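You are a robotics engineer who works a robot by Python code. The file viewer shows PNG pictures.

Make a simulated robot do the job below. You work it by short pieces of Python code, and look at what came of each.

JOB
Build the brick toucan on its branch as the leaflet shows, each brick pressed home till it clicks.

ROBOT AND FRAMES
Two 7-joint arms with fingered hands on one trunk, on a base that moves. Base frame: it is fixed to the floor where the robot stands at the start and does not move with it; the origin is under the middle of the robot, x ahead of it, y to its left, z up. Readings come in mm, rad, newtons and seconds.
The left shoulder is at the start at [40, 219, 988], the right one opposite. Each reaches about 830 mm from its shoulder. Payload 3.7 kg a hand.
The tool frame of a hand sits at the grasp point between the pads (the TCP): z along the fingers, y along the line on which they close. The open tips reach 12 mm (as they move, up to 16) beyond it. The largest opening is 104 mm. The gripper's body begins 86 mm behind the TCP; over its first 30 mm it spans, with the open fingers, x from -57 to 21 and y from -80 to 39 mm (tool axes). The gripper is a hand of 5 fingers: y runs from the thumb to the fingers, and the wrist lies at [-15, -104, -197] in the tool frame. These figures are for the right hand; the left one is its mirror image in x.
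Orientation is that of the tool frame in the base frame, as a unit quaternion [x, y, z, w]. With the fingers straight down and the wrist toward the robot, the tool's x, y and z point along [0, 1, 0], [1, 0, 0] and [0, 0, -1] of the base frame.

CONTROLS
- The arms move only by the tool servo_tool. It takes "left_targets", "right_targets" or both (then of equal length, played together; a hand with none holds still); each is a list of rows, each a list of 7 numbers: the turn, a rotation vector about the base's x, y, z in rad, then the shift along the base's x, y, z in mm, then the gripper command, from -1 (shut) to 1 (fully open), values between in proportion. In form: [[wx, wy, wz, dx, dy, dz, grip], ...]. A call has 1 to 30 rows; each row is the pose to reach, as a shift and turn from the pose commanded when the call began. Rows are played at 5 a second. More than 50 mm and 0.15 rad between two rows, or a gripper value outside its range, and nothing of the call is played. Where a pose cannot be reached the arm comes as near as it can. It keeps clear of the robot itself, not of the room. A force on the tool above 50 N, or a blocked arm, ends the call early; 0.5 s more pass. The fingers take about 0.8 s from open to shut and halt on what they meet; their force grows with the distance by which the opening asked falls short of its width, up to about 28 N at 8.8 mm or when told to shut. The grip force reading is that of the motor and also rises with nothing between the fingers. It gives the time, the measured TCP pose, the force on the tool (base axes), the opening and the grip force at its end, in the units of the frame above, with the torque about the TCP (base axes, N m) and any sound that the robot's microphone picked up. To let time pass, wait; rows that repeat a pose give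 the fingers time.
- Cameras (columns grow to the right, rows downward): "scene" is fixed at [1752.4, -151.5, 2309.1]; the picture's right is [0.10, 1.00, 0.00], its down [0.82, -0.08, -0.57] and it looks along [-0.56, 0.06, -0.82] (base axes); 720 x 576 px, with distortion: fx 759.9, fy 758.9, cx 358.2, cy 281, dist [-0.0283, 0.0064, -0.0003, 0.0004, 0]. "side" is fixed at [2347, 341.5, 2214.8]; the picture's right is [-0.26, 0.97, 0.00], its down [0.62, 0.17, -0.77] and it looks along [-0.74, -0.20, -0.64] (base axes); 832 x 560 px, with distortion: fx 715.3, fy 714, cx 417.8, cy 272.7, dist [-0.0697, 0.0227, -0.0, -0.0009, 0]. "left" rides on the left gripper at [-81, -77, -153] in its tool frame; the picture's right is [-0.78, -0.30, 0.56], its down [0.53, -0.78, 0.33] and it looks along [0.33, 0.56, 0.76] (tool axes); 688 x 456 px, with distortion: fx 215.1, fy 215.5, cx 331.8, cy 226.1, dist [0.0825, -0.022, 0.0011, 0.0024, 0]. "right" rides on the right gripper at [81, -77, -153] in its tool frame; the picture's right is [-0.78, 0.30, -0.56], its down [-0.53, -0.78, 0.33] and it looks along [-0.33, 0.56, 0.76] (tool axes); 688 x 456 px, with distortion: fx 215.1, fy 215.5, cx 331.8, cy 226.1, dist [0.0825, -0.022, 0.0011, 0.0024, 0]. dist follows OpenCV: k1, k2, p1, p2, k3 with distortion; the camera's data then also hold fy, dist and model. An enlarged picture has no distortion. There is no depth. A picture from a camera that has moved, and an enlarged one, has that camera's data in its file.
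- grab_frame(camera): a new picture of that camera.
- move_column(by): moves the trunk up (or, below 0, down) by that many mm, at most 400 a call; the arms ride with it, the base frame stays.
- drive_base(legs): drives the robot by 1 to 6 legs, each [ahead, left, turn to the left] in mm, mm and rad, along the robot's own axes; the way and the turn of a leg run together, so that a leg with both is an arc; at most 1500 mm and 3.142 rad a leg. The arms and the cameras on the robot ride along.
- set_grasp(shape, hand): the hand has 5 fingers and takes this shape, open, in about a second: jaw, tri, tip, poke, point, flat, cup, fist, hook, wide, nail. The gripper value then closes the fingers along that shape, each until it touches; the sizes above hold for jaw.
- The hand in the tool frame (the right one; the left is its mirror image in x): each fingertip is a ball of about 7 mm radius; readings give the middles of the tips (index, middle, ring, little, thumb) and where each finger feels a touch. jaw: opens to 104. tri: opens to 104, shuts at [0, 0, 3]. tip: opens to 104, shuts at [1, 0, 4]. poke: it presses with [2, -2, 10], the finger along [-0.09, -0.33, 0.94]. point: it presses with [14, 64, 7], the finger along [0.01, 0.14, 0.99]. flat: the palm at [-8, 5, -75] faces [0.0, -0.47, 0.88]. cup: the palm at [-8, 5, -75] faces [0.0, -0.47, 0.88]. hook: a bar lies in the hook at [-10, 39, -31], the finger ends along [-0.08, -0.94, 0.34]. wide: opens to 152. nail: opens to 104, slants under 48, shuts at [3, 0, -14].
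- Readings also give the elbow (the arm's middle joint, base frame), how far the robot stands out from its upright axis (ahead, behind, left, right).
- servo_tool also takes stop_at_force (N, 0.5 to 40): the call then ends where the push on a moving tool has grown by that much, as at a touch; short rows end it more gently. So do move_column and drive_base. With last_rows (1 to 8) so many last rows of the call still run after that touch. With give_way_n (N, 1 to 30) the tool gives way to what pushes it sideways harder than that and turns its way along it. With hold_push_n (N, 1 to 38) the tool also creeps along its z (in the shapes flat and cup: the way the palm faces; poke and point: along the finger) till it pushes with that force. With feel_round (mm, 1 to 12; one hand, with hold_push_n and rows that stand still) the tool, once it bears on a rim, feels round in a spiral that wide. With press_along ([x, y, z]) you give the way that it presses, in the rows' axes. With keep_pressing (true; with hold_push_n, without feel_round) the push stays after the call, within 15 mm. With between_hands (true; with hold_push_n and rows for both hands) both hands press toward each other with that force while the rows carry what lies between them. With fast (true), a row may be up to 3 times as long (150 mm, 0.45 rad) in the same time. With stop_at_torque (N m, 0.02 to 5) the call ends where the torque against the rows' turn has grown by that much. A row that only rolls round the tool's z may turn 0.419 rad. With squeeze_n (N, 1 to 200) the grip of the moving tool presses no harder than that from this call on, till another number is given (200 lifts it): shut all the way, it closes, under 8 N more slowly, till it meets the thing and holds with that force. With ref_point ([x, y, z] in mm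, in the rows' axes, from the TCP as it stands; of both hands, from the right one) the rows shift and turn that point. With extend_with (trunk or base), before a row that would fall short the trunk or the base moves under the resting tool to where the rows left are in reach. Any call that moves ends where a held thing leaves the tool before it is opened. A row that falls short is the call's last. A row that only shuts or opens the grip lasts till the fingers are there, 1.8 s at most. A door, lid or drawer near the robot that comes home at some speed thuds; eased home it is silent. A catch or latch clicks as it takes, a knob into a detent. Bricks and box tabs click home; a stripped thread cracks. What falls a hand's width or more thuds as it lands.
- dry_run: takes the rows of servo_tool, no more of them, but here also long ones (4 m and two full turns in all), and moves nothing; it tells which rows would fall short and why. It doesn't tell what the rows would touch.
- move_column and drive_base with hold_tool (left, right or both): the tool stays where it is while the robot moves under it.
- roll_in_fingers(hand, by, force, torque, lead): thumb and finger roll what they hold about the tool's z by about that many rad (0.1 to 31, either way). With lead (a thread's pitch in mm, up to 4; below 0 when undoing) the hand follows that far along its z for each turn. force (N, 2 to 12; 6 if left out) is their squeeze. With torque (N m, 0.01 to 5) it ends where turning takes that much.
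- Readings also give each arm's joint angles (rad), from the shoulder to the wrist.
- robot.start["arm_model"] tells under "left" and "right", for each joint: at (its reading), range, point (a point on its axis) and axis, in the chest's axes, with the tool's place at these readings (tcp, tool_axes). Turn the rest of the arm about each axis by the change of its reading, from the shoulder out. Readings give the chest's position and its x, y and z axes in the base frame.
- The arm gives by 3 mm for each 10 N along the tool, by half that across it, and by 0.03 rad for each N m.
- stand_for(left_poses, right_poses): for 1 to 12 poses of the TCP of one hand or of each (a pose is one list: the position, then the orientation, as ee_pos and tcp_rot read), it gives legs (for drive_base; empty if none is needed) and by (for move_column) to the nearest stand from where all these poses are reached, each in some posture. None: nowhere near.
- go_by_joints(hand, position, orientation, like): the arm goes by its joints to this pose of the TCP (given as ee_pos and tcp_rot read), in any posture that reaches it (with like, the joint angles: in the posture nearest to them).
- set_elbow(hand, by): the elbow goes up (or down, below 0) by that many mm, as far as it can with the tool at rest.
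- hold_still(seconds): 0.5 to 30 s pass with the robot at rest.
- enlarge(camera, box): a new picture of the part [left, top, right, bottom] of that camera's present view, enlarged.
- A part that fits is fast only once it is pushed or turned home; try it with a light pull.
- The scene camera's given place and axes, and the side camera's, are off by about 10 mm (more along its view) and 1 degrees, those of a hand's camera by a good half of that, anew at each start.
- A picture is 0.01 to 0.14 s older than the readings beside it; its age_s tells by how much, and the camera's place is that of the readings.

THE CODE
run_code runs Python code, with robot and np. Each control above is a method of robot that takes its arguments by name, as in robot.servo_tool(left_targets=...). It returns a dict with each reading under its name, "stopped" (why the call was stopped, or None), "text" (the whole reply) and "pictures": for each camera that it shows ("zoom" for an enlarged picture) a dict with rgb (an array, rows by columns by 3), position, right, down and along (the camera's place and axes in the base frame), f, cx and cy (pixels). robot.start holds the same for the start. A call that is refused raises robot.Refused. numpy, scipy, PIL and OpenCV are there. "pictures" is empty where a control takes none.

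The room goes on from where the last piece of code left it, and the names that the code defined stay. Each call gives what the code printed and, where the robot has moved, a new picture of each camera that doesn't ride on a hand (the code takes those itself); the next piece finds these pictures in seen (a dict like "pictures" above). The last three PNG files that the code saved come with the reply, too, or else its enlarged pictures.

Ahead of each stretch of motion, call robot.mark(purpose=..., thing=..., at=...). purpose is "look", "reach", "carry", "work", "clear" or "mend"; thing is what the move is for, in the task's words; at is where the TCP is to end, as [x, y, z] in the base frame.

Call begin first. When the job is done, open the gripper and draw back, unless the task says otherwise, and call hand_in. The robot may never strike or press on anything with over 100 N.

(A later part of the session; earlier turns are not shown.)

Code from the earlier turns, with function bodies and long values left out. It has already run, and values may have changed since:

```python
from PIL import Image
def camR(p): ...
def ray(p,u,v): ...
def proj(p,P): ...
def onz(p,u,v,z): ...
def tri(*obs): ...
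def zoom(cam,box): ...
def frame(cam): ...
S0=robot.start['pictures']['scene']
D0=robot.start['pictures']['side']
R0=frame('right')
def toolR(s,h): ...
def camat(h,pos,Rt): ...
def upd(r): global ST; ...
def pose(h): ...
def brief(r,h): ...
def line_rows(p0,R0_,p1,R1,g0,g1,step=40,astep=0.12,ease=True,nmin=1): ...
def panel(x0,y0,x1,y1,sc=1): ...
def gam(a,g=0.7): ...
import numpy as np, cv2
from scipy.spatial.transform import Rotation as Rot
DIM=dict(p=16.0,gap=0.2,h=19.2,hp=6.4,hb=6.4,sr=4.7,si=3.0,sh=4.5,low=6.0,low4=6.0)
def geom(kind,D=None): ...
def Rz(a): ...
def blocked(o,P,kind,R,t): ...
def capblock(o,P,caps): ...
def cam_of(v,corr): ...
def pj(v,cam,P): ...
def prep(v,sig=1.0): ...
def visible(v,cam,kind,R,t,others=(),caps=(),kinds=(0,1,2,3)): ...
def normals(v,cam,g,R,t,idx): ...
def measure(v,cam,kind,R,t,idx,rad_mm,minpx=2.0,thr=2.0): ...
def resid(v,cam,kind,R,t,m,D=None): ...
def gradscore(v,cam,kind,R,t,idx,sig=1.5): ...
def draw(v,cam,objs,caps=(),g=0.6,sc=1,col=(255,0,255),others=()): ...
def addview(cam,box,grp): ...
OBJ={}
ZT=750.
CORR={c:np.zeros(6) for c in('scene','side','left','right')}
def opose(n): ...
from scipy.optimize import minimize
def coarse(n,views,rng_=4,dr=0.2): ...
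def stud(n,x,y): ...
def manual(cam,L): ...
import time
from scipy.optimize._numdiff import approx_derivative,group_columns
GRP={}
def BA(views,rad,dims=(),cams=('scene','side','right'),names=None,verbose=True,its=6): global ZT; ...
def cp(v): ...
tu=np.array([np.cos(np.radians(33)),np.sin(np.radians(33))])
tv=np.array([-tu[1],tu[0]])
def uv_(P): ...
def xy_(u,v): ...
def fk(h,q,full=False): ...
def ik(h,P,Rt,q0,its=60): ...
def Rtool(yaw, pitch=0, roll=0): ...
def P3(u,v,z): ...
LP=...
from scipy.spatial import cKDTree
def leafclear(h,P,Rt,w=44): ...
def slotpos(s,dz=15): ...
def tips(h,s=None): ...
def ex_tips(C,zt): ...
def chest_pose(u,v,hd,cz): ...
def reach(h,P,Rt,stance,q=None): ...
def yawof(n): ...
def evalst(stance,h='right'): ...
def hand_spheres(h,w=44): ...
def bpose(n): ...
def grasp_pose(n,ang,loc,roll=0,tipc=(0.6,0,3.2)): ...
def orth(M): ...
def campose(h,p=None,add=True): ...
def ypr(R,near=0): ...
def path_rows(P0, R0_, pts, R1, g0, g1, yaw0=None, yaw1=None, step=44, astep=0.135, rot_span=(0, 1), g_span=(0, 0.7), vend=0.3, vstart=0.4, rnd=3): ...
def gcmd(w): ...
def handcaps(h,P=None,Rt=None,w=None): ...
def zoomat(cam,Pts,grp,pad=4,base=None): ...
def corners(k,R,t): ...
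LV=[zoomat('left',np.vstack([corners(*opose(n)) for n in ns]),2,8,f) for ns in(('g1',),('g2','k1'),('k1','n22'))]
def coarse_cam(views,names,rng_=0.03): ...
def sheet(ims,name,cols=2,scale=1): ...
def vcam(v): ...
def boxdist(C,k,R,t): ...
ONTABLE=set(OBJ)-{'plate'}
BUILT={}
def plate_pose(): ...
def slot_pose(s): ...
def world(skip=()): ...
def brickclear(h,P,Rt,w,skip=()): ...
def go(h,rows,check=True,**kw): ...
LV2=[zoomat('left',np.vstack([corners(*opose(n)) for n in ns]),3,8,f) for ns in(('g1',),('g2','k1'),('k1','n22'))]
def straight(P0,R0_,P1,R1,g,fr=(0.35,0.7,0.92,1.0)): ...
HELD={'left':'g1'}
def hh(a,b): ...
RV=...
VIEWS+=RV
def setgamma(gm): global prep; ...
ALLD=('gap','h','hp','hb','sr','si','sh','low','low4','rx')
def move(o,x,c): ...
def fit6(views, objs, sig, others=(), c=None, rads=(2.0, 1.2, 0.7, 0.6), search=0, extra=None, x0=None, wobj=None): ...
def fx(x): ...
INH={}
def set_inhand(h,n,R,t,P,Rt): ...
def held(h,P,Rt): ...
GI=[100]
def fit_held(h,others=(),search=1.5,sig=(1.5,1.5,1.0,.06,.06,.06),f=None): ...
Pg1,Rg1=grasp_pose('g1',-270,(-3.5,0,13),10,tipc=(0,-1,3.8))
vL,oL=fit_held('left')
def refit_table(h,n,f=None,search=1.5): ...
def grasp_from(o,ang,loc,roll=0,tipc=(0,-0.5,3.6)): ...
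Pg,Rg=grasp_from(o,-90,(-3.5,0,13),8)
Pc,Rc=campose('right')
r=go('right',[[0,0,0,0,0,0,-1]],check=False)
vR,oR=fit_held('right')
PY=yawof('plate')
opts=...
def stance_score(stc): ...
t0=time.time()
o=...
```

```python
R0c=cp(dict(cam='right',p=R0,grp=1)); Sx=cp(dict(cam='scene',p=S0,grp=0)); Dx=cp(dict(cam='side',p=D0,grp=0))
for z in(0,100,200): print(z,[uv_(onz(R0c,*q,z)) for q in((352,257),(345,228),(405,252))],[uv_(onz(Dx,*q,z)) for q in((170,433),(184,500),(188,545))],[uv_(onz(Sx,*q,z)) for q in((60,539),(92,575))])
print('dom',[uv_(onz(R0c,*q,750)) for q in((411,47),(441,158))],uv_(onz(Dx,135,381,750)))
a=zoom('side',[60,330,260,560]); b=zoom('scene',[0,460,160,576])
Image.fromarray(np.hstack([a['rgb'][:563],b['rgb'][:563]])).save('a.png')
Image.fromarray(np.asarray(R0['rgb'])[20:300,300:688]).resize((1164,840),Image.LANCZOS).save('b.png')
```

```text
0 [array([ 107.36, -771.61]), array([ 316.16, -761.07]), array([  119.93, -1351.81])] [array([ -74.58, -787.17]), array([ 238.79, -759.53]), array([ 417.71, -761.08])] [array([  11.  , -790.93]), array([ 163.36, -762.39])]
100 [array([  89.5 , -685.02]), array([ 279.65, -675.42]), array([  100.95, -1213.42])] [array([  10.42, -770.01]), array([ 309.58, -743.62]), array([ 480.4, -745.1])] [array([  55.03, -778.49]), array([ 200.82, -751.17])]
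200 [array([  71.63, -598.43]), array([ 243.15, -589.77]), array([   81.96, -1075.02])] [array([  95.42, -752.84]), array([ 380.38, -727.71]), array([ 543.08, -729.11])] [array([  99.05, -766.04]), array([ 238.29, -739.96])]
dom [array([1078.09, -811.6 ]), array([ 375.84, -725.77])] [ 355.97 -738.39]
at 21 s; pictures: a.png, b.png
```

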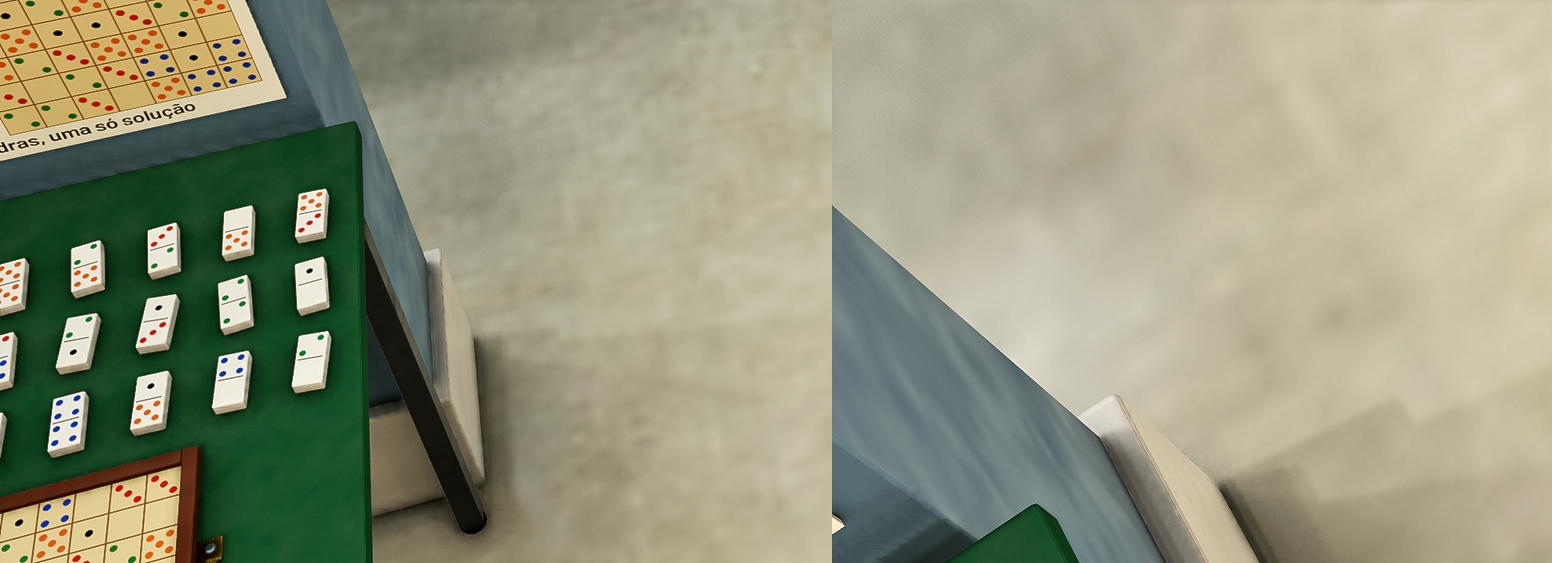

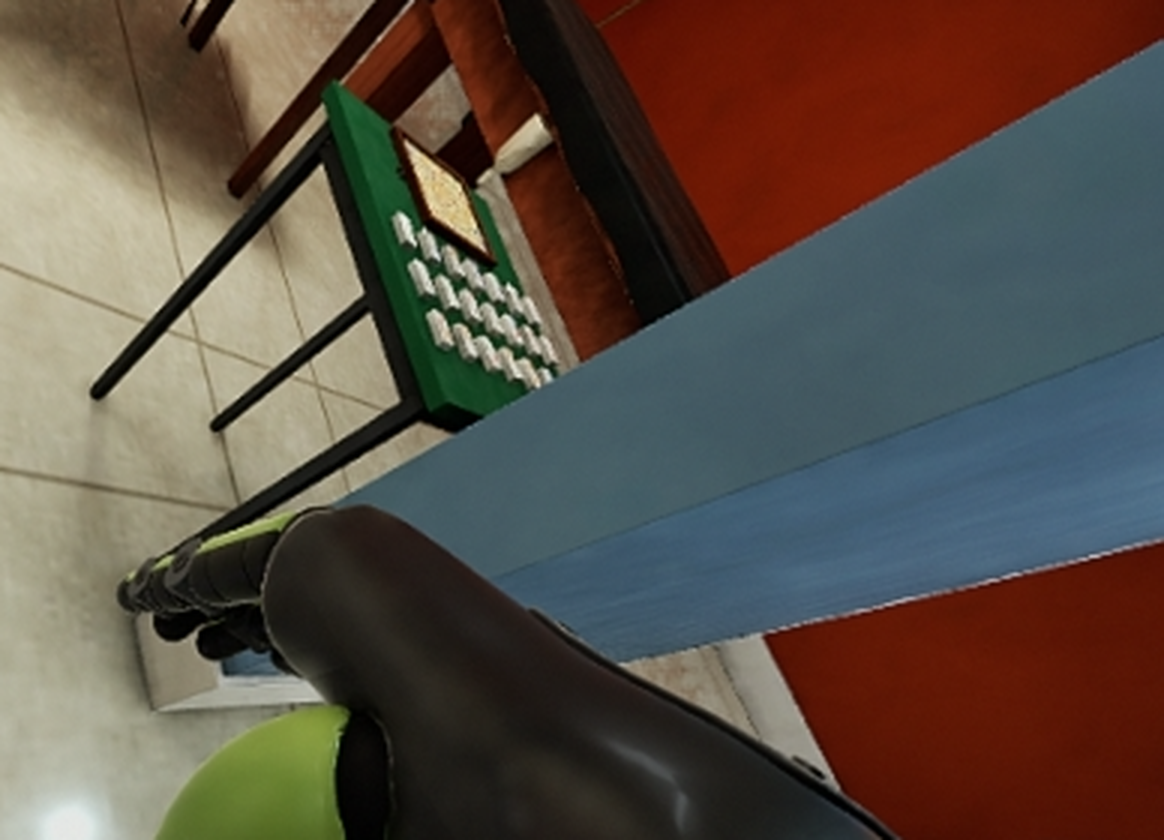

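```python
PR,RR=campose('right'); PL,RL=campose('left')
endR=np.array([410,-110,860.])
rr,pr_=path_rows(PR,RR,[PR+np.r_[-tu*10-tv*8,65],endR],Rtool(5,0,8),-1,-1,step=42,vstart=0.3)
print([round(leafclear('right',*p,32)) for p in pr_])
goal=np.r_[xy_(35,-298),np.radians(108)]; start=np.array([0,0,0.0])
def leg(a,b):
    th=b[2]-a[2]; d=Rz(-a[2])[:2,:2]@(b[:2]-a[:2]); V=np.array([[np.sin(th),-(1-np.cos(th))],[1-np.cos(th),np.sin(th)]])/th
    return np.r_[np.linalg.solve(V,d),th]
def along(a,l,s):
    th=l[2]*s+1e-9; V=np.array([[np.sin(th),-(1-np.cos(th))],[1-np.cos(th),np.sin(th)]])/th
    return np.r_[a[:2]+Rz(a[2])[:2,:2]@V@(l[:2]*s),a[2]+th]
mid=along(start,leg(start,goal),0.6); mid[:2]-=35*np.array([np.cos(mid[2]),np.sin(mid[2])])
legs=[leg(start,mid),leg(mid,goal)]; print(legs)
for a,l in((start,legs[0]),(mid,legs[1])):
    for s in np.linspace(0,1,6):
        b=along(a,l,s); Rb=Rz(b[2]); o=np.r_[b[:2],0]; q=uv_(b[:2])
        print(q,'legs',round(min(np.linalg.norm(q-[40,38]),np.linalg.norm(q-[40,505]))),'leaf',round(leafclear('left',Rb@PL+o,Rb@RL,32)),round(leafclear('right',Rb@endR+o,Rb@Rtool(5,0,8),32)))
robot.mark(purpose='carry',thing='two green slope bricks to the base plate',at=[float(x) for x in slotpos('gL')])
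r=go('right',rr)
r=upd(robot.drive_base(legs=[[float(x) for x in l] for l in legs])); print(r['text']); print(goal)
```

```text
[29, 32, 55, 85, 116, 141, 159, 168]
[array([   1.96, -691.7 ,    1.13]), array([  55.42, -461.13,    0.75])]
[-353.76  582.43] legs 401 leaf 174 168
[-415.05  458.74] legs 457 leaf 168 192
[-447.03  324.45] legs 519 leaf 172 215
[-448.09  186.41] legs 510 leaf 194 237
[-418.16   51.64] legs 458 leaf 227 258
[-358.77  -72.97] legs 414 leaf 261 276
[-358.77  -72.97] legs 414 leaf 261 276
[-295.51 -140.87] legs 380 leaf 275 272
[-222.76 -198.5 ] legs 354 leaf 287 264
[-142.19 -244.55] legs 336 leaf 296 255
[ -55.61 -277.97] legs 330 leaf 304 247
[  35. -298.] legs 336 leaf 309 238
t 23.2 stop: None | pos [408.1, -110.3, 861.4] F [0.2, 0.0, 0.5] T [-0.01, 0.0, 0.01] w 23.9 ff 28.4 {}
clock: 29.7
left_ee_pos: [357.3, -266.2, 839.4]
left_tcp_rot: [0.065, 0.994, 0.005, -0.088]
left_force: [0.5, 0.1, -0.6]
left_ft_torque: [0.0, 0.01, -0.01]
left_width: 23.3
left_finger_force: 28.0
left_shape: tip
left_fingertips: [[0.1, 18.8, 4.6], [9.1, -1.6, -59.2], [25.1, -4.7, -64.8], [37.0, -5.1, -71.4], [-0.1, -20.1, 2.7]]
left_touch: [[0.2, 16.6, 4.3], -, -, -, [0.4, -16.2, 3.0]]
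left_joint angles: [1.592, 1.593, -1.391, 2.286, 1.374, -1.136, 0.253]
left_elbow: [268.8, -647.6, 994.2]
right_ee_pos: [780.8, -111.2, 862.3]
right_tcp_rot: [-0.196, 0.978, -0.011, -0.07]
right_force: [-0.1, 0.0, -0.5]
right_ft_torque: [0.01, 0.02, -0.02]
right_width: 23.9
right_finger_force: 27.8
right_shape: tip
right_fingertips: [[-0.2, 19.7, 4.3], [-8.6, -1.5, -59.2], [-24.6, -3.8, -66.4], [-36.8, -5.6, -70.2], [-1.3, -19.3, 1.6]]
right_touch: [[0.5, 16.6, 4.1], -, -, -, [-1.0, -15.2, 2.1]]
right_joint angles: [1.325, 0.785, -1.016, 2.327, 1.075, -1.691, 1.314]
right_elbow: [1126.7, -143.9, 941.1]
trunk travel left (down, up): [-225.0, 247.0]
robot x, y, heading: [800.1, -533.7, 1.88]
stands out: [453.0, 428.0, 604.0, 505.0]
chest position: [798.0, -532.6, 986.3]
chest axes: [[-0.3033, 0.9529, -0.0004], [-0.9529, -0.3033, -0.0005], [-0.0006, 0.0003, 1.0]]
cut short: leg 1
[ 805.56 -526.66    1.88]
at 30 s; pictures: scene, side
```

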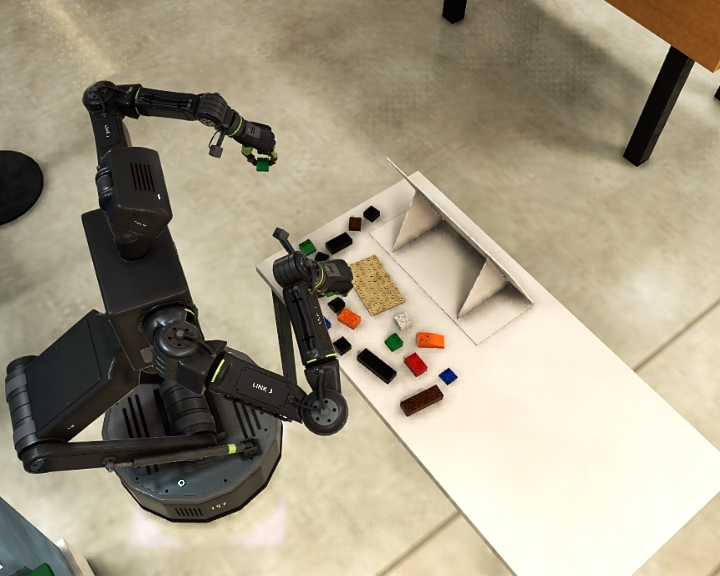

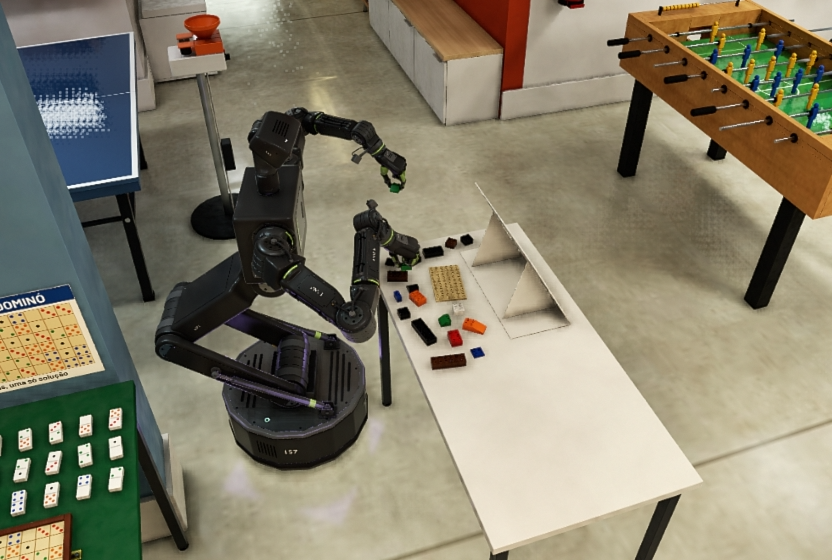

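```python
f=frame('right'); Pc,Rc=campose('right',f); caps=handcaps('right',Pc,Rc)
vh,oh=fit_held('right',f=f)
RV2=[zoomat('right',np.vstack([corners(*opose(n)) for n in ns]),6,4,f) for ns in(('plate',),('k1','n22','k24'),('k24','ks1','g3'),('n24','kp'))]
for v in RV2: v['caps']=caps; v['skip']=('g1','g2'); v['occ']=[oh]
x,info=fit6(RV2,world(),(3,3,2,.005,.005,.01),[oh],search=3); print(fx(x),info)
sheet([f['rgb']]+[draw(v,vcam(v),world()+[oh],caps) for v in RV2[:3]],'b.png')
```

```text
held [-0.07, 0.07, 0.26, -0.19, -0.28, 2.24] {'n': 123, 'inl': 0.75, 'sd': [0.07, 0.22, 0.36, 0.42, 0.41, 0.27]} in tool [ 1.06 -1.3  16.  ]
[1.76, -3.04, -0.97, 0.07, 0.1, -0.02] {'n': 3115, 'inl': 0.87, 'sd': [0.03, 0.04, 0.11, 0.03, 0.02, 0.01]}
at 30 s; pictures: b.png
```

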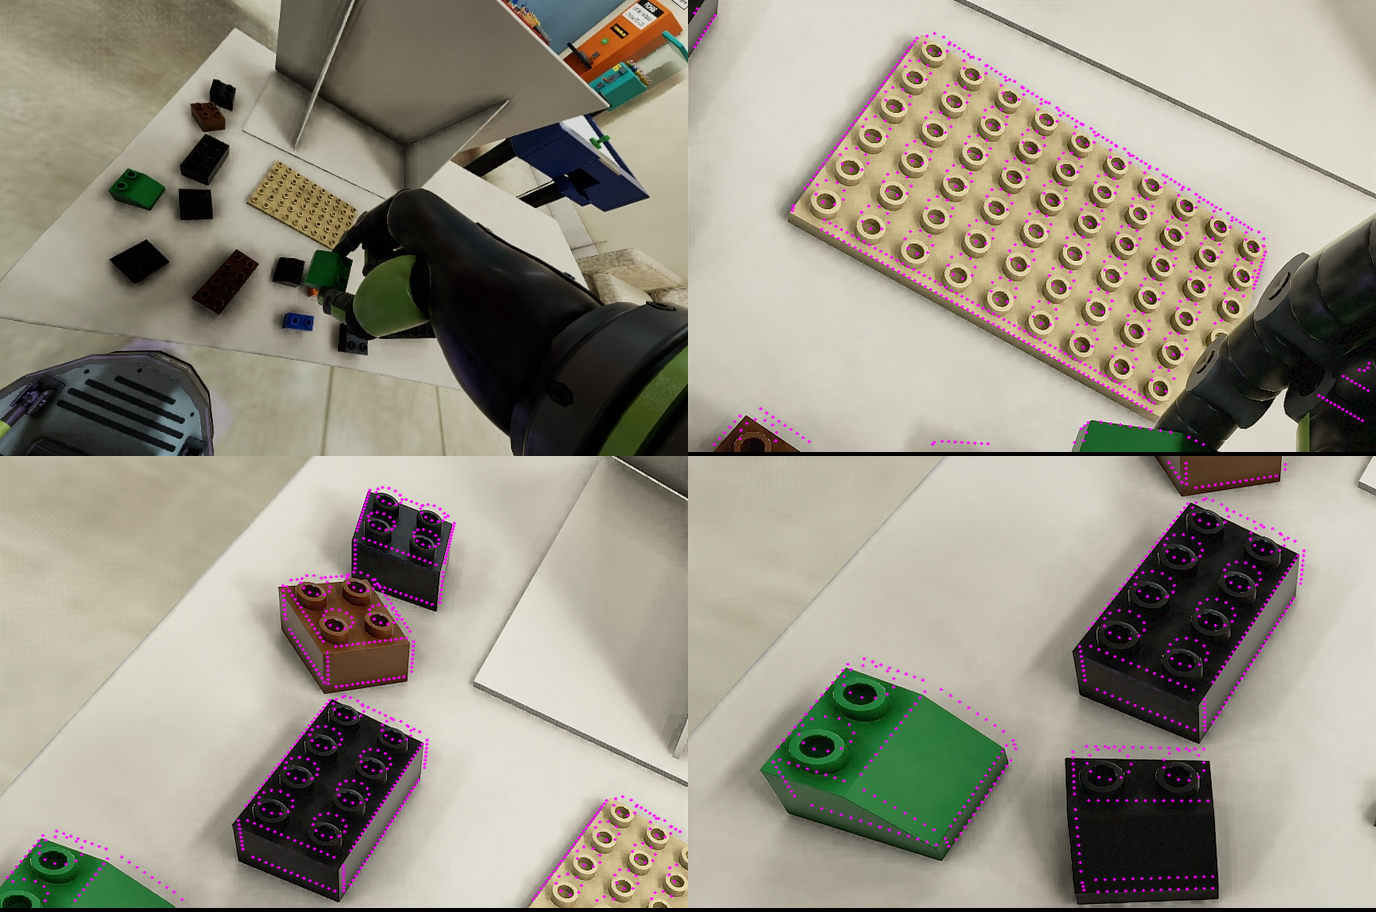

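```python
def shift_world(d):
    global ZT
    d=np.array(d,float)
    for n in OBJ: OBJ[n]['x'][:2]+=d[:2]
    ZT+=d[2]
    for c,v in(('scene',VIEWS[0]),('side',VIEWS[6])): CORR[c][:3]+=orth(camR(v['p']))@d
shift_world([1.76,-3.04,-0.5]); LT=cKDTree(np.array(LP)+np.array([3,-1,ZT-741.8]))
def struct(): return [plate_pose()]+[(OBJ[n]['kind'],*slot_pose(s)) for n,s in BUILT.items()]
def seat_tool(h,s,Pt=None,corr=None,near=None):
    # tool pose that puts the held brick into slot s; corr=(x,c) moves the structure
    k,Rb,tb=INH[h]; R,t=slot_pose(s)
    if corr is not None: _,R,t=move((k,R,t),*corr)
    R=R@Rz(np.radians(FLIP.get(s,0))); Rt=R@Rb.T; return t-Rt@tb,Rt
FLIP={}
def heldclear(h,P,Rt,skip=()):
    o=held(h,P,Rt); g=geom(o[0]); C=g['P'][g['K']==1]@o[1].T+o[2]
    return min(boxdist(C,*w).min() for w in world(skip))
def survey(h,s,show=True,hsig=(1.0,1.0,0.6,.04,.04,.04),search=2.25,hsearch=0.75,name='b.png'):
    f=frame(h); P,Rt=campose(h,f); caps=handcaps(h,P,Rt)
    vh,oh=fit_held(h,f=f,sig=hsig,search=hsearch,others=struct()); S=struct(); k=INH[h][0]; R,t=slot_pose(s); g=vh['grp']
    near=np.vstack([corners(k,R,t-[0,0,geom(k)['h']+12]),corners(k,R,t)]); near=t+(near-t)*[1.7,1.7,1]
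    vs=[zoomat(h,near,g,3,f),zoomat(h,np.vstack([corners(*o) for o in S]),g,2,f)]
    for v in vs: v['caps']=caps
    x,info=fit6(vs,S,(2,2,1.2,.006,.006,.015),[oh]+[opose(n) for n in ONTABLE],c=t,search=search)
    Ps,Rs=seat_tool(h,s,corr=(x,t)); _,Rsl,tsl=move((k,R,t),x,t); Rsl=Rsl@Rz(np.radians(FLIP.get(s,0)))
    Rp=plate_pose()[1]
    off=Rp.T@(oh[2]-tsl); ang=np.degrees(Rp.T@Rot.from_matrix(oh[1]@Rsl.T).as_rotvec())
    print('struct',fx(x),info,'\n brick off seat (plate XYZ)',off,'turn',ang)
    if show:
        O=[move(o,x,t) for o in S]+[oh]
        sheet([draw(vh,vcam(vh),O,caps),draw(vs[0],vcam(vs[0]),O,caps)],name)
    return dict(P=P,R=Rt,Ps=Ps,Rs=Rs,off=off,ang=ang,x=x,c=t,views=[vh]+vs,oh=oh,info=info)
Ps,Rs=seat_tool('right','gL'); Ph=Ps+[0,0,11]
rows,ps=path_rows(Pc,Rc,[Ph+[25,-25,55],Ph+[0,0,18],Ph],Rs,-1,-1,yaw0=112,rot_span=(0,0.7),step=38)
print(ypr(Rs,112),[round(leafclear('right',*p,32)) for p in ps],[round(heldclear('right',*p)) for p in ps])
robot.mark(purpose='carry',thing='green slope brick (step 2)',at=[float(x) for x in Ps])
r=go('right',rows)
sv=survey('right','gL')
```

```text
[110.09  -0.54   8.82] [219, 187, 151, 115, 80, 53, 38, 35] [78, 71, 68, 67, 54, 35, 17, 7]
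t 31.7 stop: None | pos [630.6, 6.1, 774.1] F [0.0, 0.4, 0.1] T [0.02, 0.0, 0.01] w 23.8 ff 28.2 {}
held [-0.44, -0.66, -0.04, -0.22, 0.59, -2.0] {'n': 126, 'inl': 0.69, 'sd': [0.07, 0.21, 0.35, 0.47, 0.44, 0.29]} in tool [ 1.9  -1.64 16.13]
struct [0.54, 0.39, -0.04, 0.09, -0.01, 0.04] {'n': 513, 'inl': 0.8, 'sd': [0.08, 0.07, 0.25, 0.17, 0.12, 0.05]} 
 brick off seat (plate XYZ) [-2.32  0.1  12.07] turn [-0.24  0.68 -1.95]
at 32 s; pictures: scene, side, b.png
```

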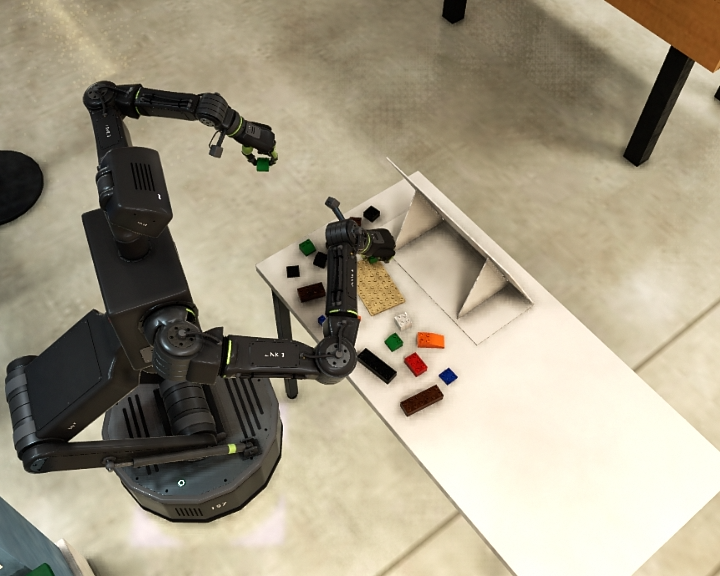

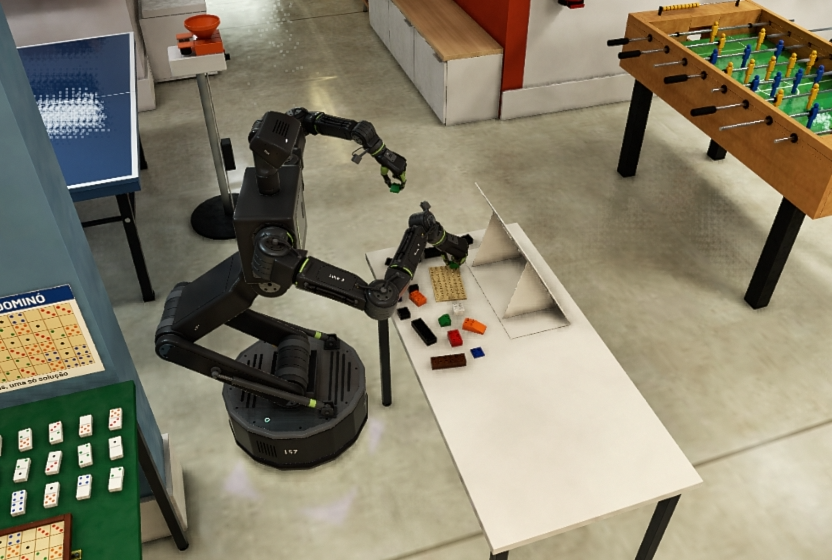

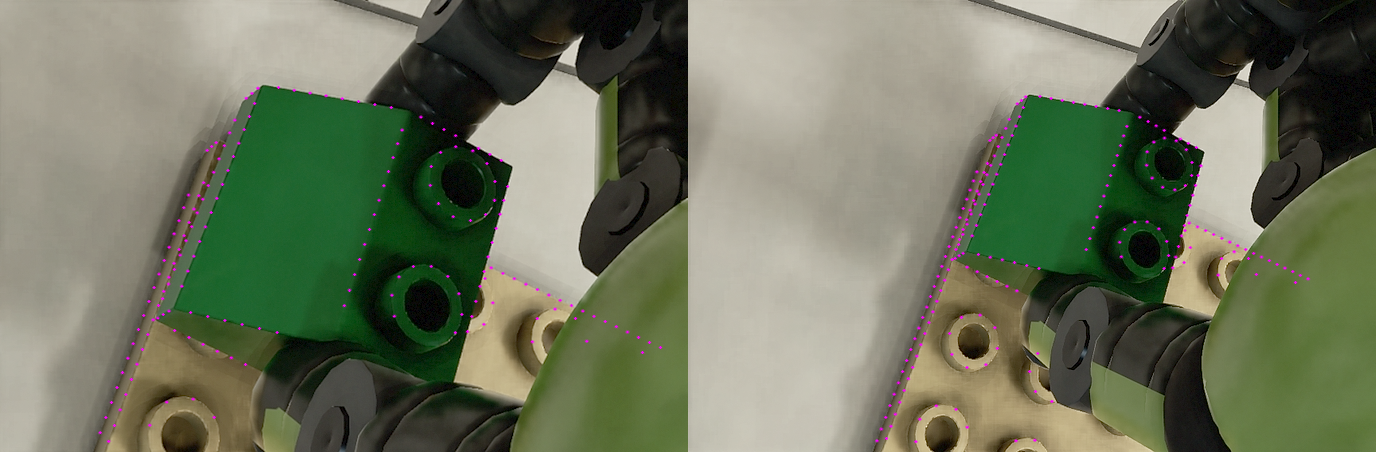

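```python
_hc=handcaps
def handcaps(h,P=None,Rt=None):
    if P is None: P,Rt=campose(h,add=False)
    caps=_hc(h,P,Rt); c=camat(h,P,Rt); o,d=ray(c,*((393,297) if h=='right' else (283,294)))
    return caps+[(o+d*105,21.5)]
def align(h,sv,dz,off=(0,0),g=-1,fr=(0.55,1.0)):
    Rp=plate_pose()[1]; P1=sv['Ps']+Rp@np.array([off[0],off[1],dz]); w=Rot.from_matrix(sv['Rs']@sv['R'].T).as_rotvec(); d=P1-sv['P']
    return [[float(x) for x in(*w,d[0],d[1],d[2]*s,g)] for s in fr]
r=go('right',align('right',sv,6.0),check=False)
sv=survey('right','gL')
```

```text
t 32.6 stop: None | pos [634.6, 8.0, 766.7] F [0.1, -0.1, -0.1] T [-0.02, -0.03, -0.03] w 23.8 ff 28.3 {}
held [-0.11, -0.11, 0.06, -0.0, 0.1, -0.05] {'n': 123, 'inl': 0.76, 'sd': [0.07, 0.22, 0.35, 0.47, 0.43, 0.28]} in tool [ 2.08 -1.68 16.09]
struct [-0.26, 0.59, 0.68, 0.01, -0.06, 0.06] {'n': 518, 'inl': 0.81, 'sd': [0.08, 0.08, 0.28, 0.21, 0.12, 0.05]} 
 brick off seat (plate XYZ) [1.16 0.47 5.35] turn [ 0.09  0.09 -0.15]
at 33 s; pictures: scene, side, b.png
```

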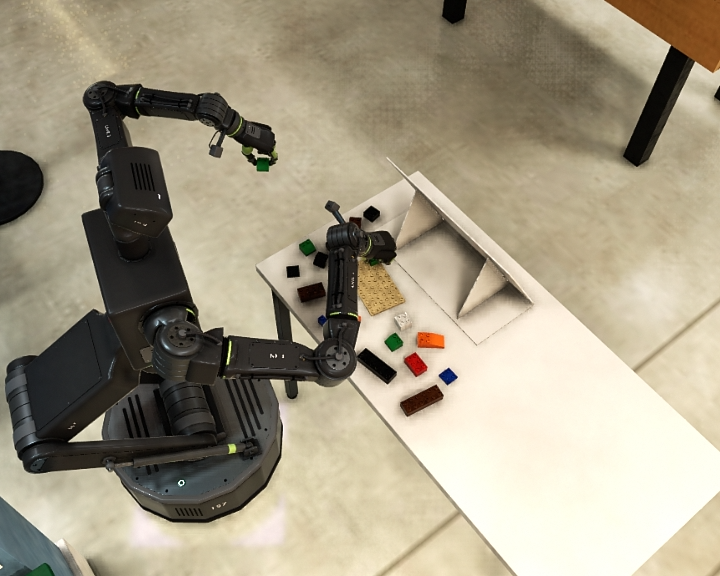

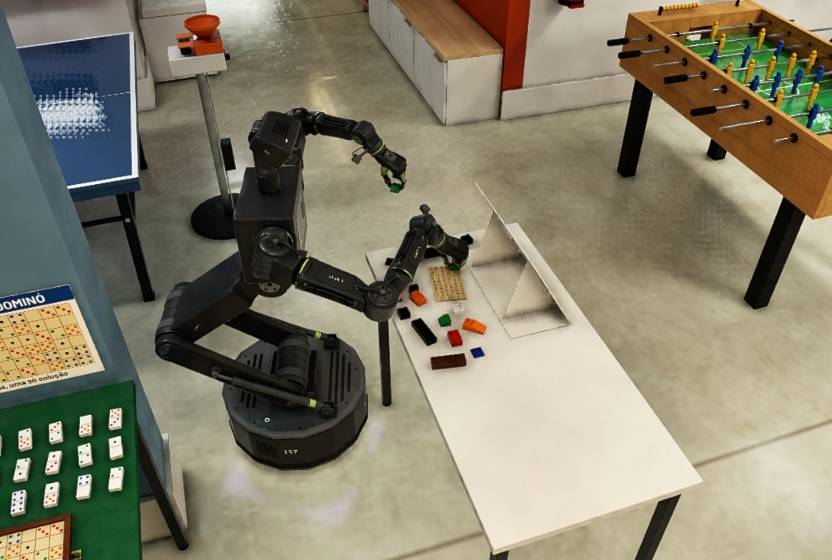

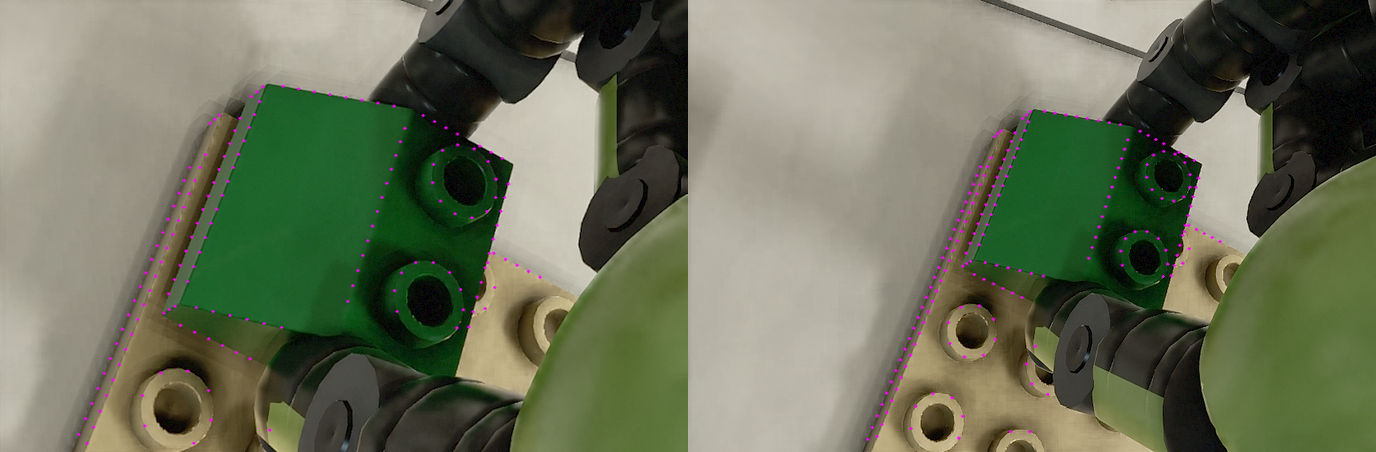

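```python
def press(h,sv,F,n=6,gain=0.9,**kw):
    d=(sv['Ps']-sv['P'])*gain; rows=[[0,0,0,float(d[0]),float(d[1]),0,-1]]*n
    r=upd(robot.servo_tool(**{h+'_targets':rows},hold_push_n=F,press_along=[0,0,-1],**kw)); brief(r,h); 
    print([l for l in r['text'].split('\n') if not l.startswith(('left_','right_','chest','stands','trunk','robot x','clock'))], r.get(h+'_mean force'),r[h+'_fingertips'][0],r[h+'_fingertips'][4]); return r
robot.mark(purpose='work',thing='green slope brick (step 2): press home',at=[float(x) for x in sv['Ps']])
r=press('right',sv,14)
sv=survey('right','gL',hsig=(1.5,1.5,2,.06,.06,.06),hsearch=1.5)
```

```text
t 33.9 stop: None | pos [632.3, 5.9, 764.6] F [2.8, 1.2, 14.1] T [-0.05, -0.02, 0.01] w 24.0 ff 27.9 {}
["right joints allow a turn about the tool's z of: [1.92, -2.094]"] [1.95, 0.66, 12.81] [-0.2, 19.7, 4.3] [-0.4, -19.4, 1.5]
held [0.01, 0.53, 1.14, -0.84, -0.84, 0.33] {'n': 127, 'inl': 0.77, 'sd': [0.08, 0.26, 0.42, 0.42, 0.46, 0.27]} in tool [ 1.9  -1.49 14.92]
struct [-0.14, 0.66, 0.72, 0.1, -0.02, 0.03] {'n': 510, 'inl': 0.78, 'sd': [0.07, 0.08, 0.25, 0.19, 0.11, 0.05]} 
 brick off seat (plate XYZ) [0.4  0.71 4.68] turn [-0.71 -0.06  0.18]
at 34 s; pictures: scene, side, b.png
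```

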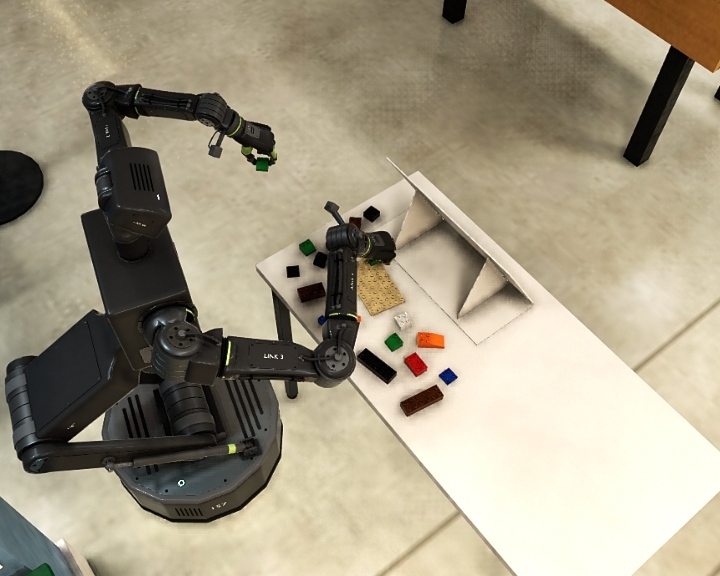

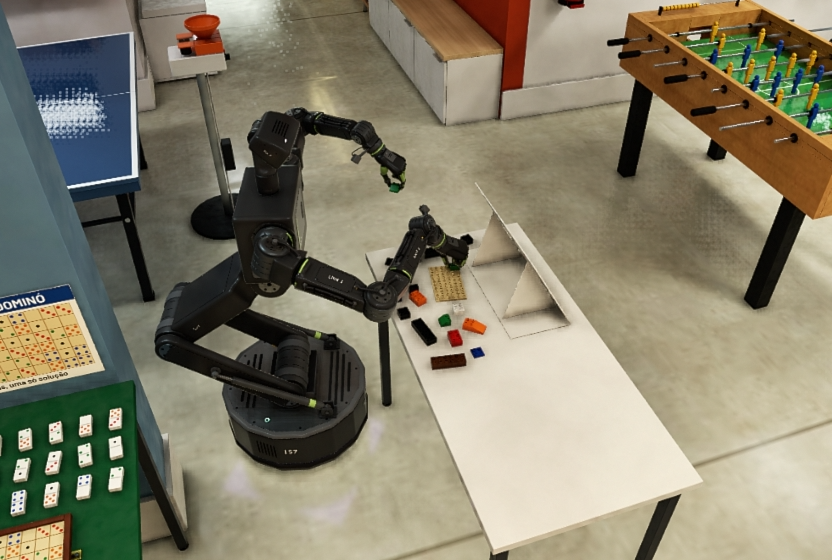

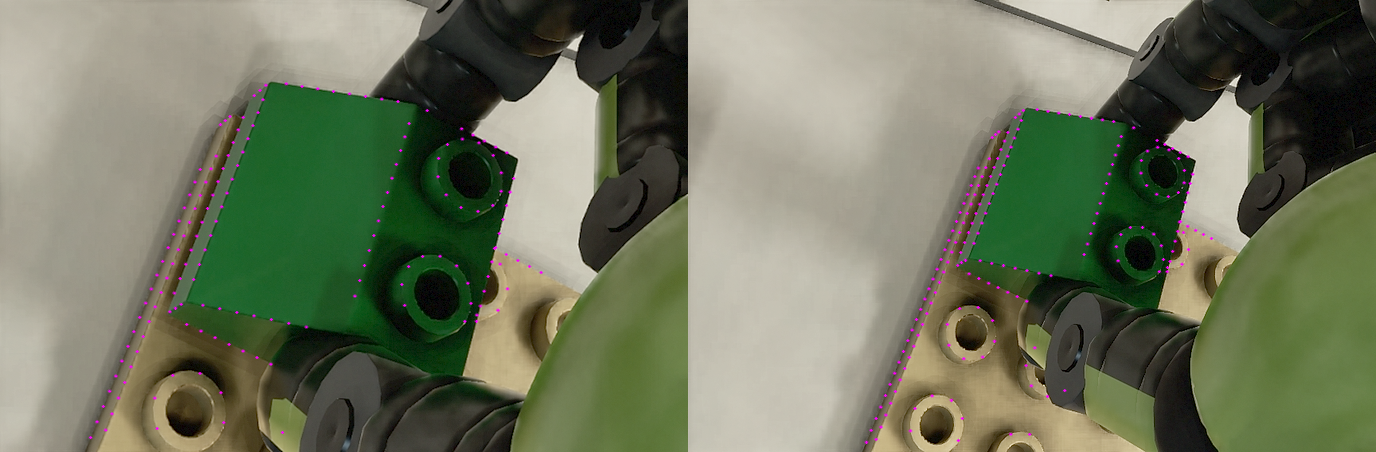

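```python
def show(r,h): 
    brief(r,h); print([l for l in r['text'].split('\n') if not l.startswith(('left_','right_','chest','stands','trunk','robot x','clock','left joints','right joints'))], r.get(h+'_mean force'),r[h+'_fingertips'][0],r[h+'_fingertips'][4])
r=upd(robot.servo_tool(right_targets=[[0,0,0,0,0,0,-1]]*3,hold_push_n=24,press_along=[0,0,-1],feel_round=2)); show(r,'right'); print(r.keys())
sv=survey('right','gL',hsig=(1.5,1.5,2,.06,.06,.06),hsearch=1.5)
```

```text
t 38.6 stop: stopped in row 3 (right hand): it sank and bears again, or is held from two sides; the commanded pose is now the measured one | pos [631.4, 7.4, 763.3] F [-0.4, -0.4, 3.8] T [0.07, 0.02, -0.03] w 24.0 ff 27.9 {'heard': 'click'}
['the right tool went since the first touch: [-0.8, 0.3, -3.3]', 'heard: click', 'stopped in row 3 (right hand): it sank and bears again, or is held from two sides; the commanded pose is now the measured one'] [1.34, -0.23, 10.39] [-0.2, 19.7, 4.3] [1.6, -19.8, 2.8]
dict_keys(['stopped', 'text', 'clock', 'left_ee_pos', 'left_tcp_rot', 'left_force', 'left_mean force', 'left_ft_torque', 'left_width', 'left_finger_force', 'left_shape', 'left_fingertips', 'left_touch', 'left_joint angles', 'left_elbow', 'right_ee_pos', 'right_tcp_rot', 'right_force', 'right_mean force', 'right_ft_torque', 'right_width', 'right_finger_force', 'right_shape', 'right_fingertips', 'right_touch', 'right_joint angles', 'right_elbow', "right joints allow a turn about the tool's z of", 'the right tool went since the first touch', 'trunk travel left (down, up)', 'robot x, y, heading', 'stands out', 'chest position', 'chest axes', 'heard', 'stopped in row 3 (right hand)', 'pictures'])
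held [-0.2, -0.61, -0.47, 1.03, 1.58, -1.13] {'n': 129, 'inl': 0.75, 'sd': [0.08, 0.24, 0.42, 0.46, 0.51, 0.28]} in tool [ 2.56 -1.5  15.45]
struct [-0.54, 1.59, -0.12, -0.24, -0.19, -0.59] {'n': 509, 'inl': 0.78, 'sd': [0.08, 0.07, 0.27, 0.2, 0.11, 0.05]} 
 brick off seat (plate XYZ) [-0.25 -0.44  0.55] turn [-1.43  0.34 -0.18]
at 39 s; pictures: scene, side, b.png
```

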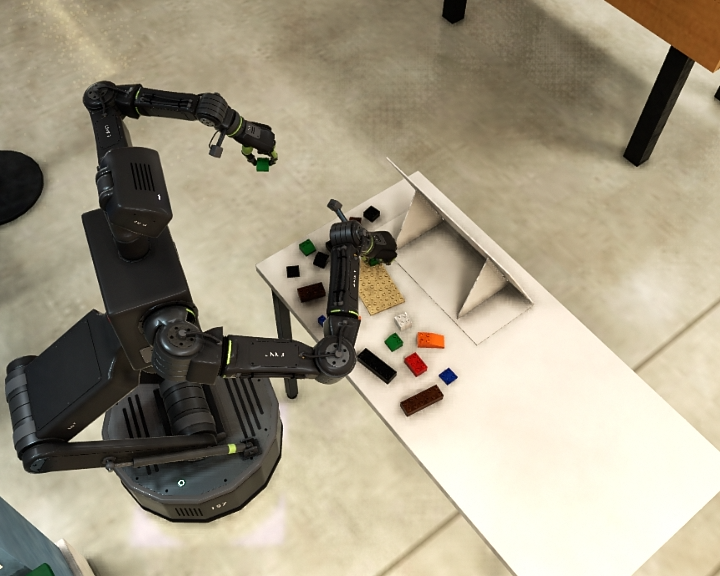

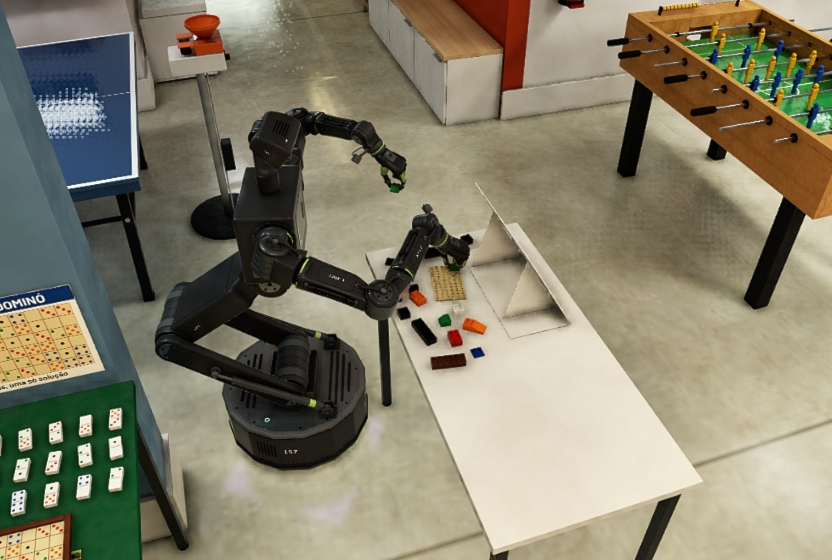

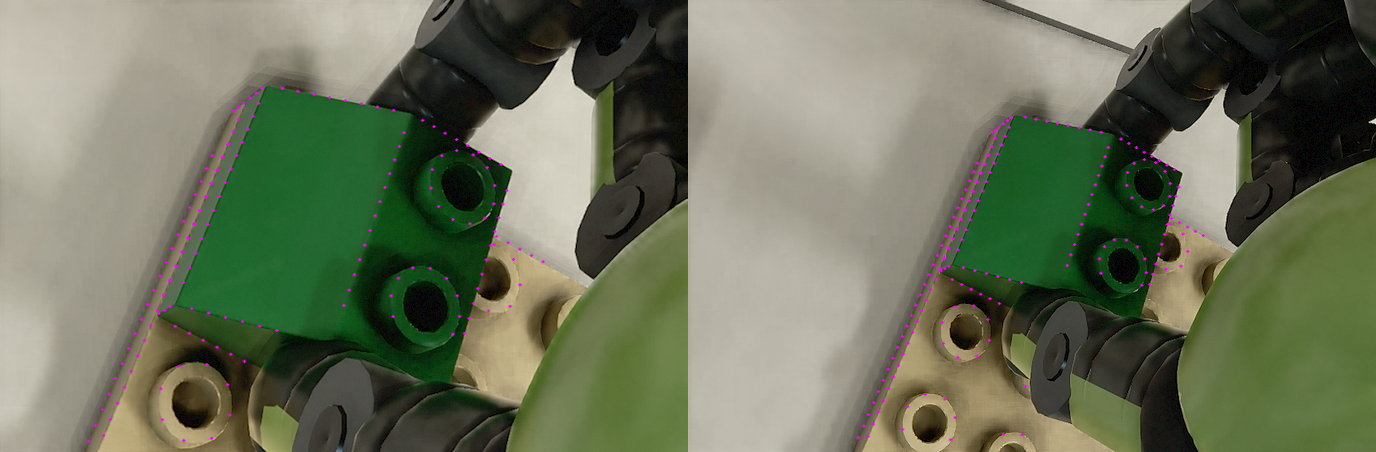

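```python
def apply_struct(x,c):
    k,R,t=move(plate_pose(),x,c); OBJ['plate']['x']=np.array([t[0],t[1],np.arctan2(R[1,0],R[0,0])])
BUILT['g2']='gL'; HELD.pop('right')
CAL=[]  # (views, objs) rigid groups
CAL.append((sv['views'],[move(o,sv['x'],sv['c']) for o in struct()]))
def oldpose(n): k,R,t=opose(n); return (k,R,t-np.array([1.76,-3.04,-0.5]))
CAL+=[([LV[0]],[oldpose('g1')]),([LV2[0]],[oldpose('g1')]),([RV[0]],[oldpose('g2')]),([LV[1]],[oldpose('g2'),oldpose('k1')]),([LV[2]],[oldpose('n22'),oldpose('k1')]),([LV2[2]],[oldpose('n22'),oldpose('k1')]),(RV2[:3],[opose(n) for n in('plate','k24','g3','ks1','n22','k1')])]
def caldims(CAL,dims,rads=(1.0,0.6,0.5)):
    X=np.zeros((len(CAL),6)); sig=np.array([2,2,2,.003,.003,.01])
    for rad in rads:
        M=[]
        for gi,(vs,objs) in enumerate(CAL):
            c=objs[0][2]; O=[move(o,X[gi],c) for o in objs]
            for v in vs:
                cm=vcam(v)
                for i,o in enumerate(O):
                    idx=visible(v,cm,*o,[q for j,q in enumerate(O) if j!=i],v.get('caps',()))
                    if len(idx)>6: M.append((gi,v,cm,objs[i],c,measure(v,cm,*o,idx,rad,thr=1.2)))
        def f(z):
            D=dict(DIM); D.update(dict(zip(dims,z[:len(dims)]))); Xx=z[len(dims):].reshape(-1,6)
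            return np.concatenate([resid(v,cm,*move(o,Xx[gi],c),m,D)/max(0.6,0.1*m['ppm']) for gi,v,cm,o,c,m in M])
        z=np.r_[[DIM[d] for d in dims],X.ravel()]; z0=z.copy(); w0=np.concatenate([m[-1]['w']*(0.4 if m[3][0][0]=='B' else 1) for m in M])*0.4
        pw=np.r_[np.ones(len(dims))*1.0,np.tile(1/sig,len(CAL))]; zc=np.r_[z0[:len(dims)],np.zeros(X.size)]
        for it in range(2):
            r=f(z); J=approx_derivative(f,z,method='2-point',abs_step=1e-6); dx=np.zeros(len(z))
            for k in range(5):
                w=w0**2/(1+(r+J@dx)**2); Hs=J.T@(J*w[:,None])+np.diag(pw**2); dx=-np.linalg.solve(Hs,J.T@(w*r)+pw**2*(z-zc))
            z=z+dx
        DIM.update(dict(zip(dims,[float(a) for a in z[:len(dims)]]))); X=z[len(dims):].reshape(-1,6)
    sd=np.sqrt(np.diag(np.linalg.inv(Hs))); print({d:(round(DIM[d],2),round(float(sd[i]),2)) for i,d in enumerate(dims)},'inl',(np.abs(f(z))<1).mean()); return X
print(DIM)
X=caldims(CAL,('gap','h','hb','sr','si','sh','low','rx')); print(X[:,:3])
v=sv['views'][0]; O=[move(o,X[0],CAL[0][1][0][2]) for o in CAL[0][1]]
sheet([draw(v,vcam(v),O,v['caps'],sc=2,g=0.5)],'b.png',1)
```

```text
{'p': 16.0, 'gap': 0.598291152027639, 'h': 18.918083139846715, 'hp': 6.100820411761447, 'hb': 6.135333354176944, 'sr': 4.567368739074573, 'si': 2.8948025421233905, 'sh': 4.231455293659795, 'low': 6.841924908029217, 'low4': 6.820123381914319, 'rx': 0.0}
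{'gap': (0.6, 0.03), 'h': (18.9, 0.1), 'hb': (6.07, 0.18), 'sr': (4.59, 0.02), 'si': (2.97, 0.02), 'sh': (4.29, 0.04), 'low': (6.66, 0.15), 'rx': (-0.21, 0.1)} inl 0.834568864611783
[[-0.11 -0.02  0.2 ]
 [ 0.01  0.03 -0.01]
 [ 0.18 -0.04 -0.17]
 [ 0.55 -0.34 -1.78]
 [ 0.04  0.04 -0.08]
 [-0.02  0.01  0.04]
 [ 0.45 -0.32 -0.31]
 [ 0.1   0.01 -0.06]]
at 39 s; pictures: b.png
```

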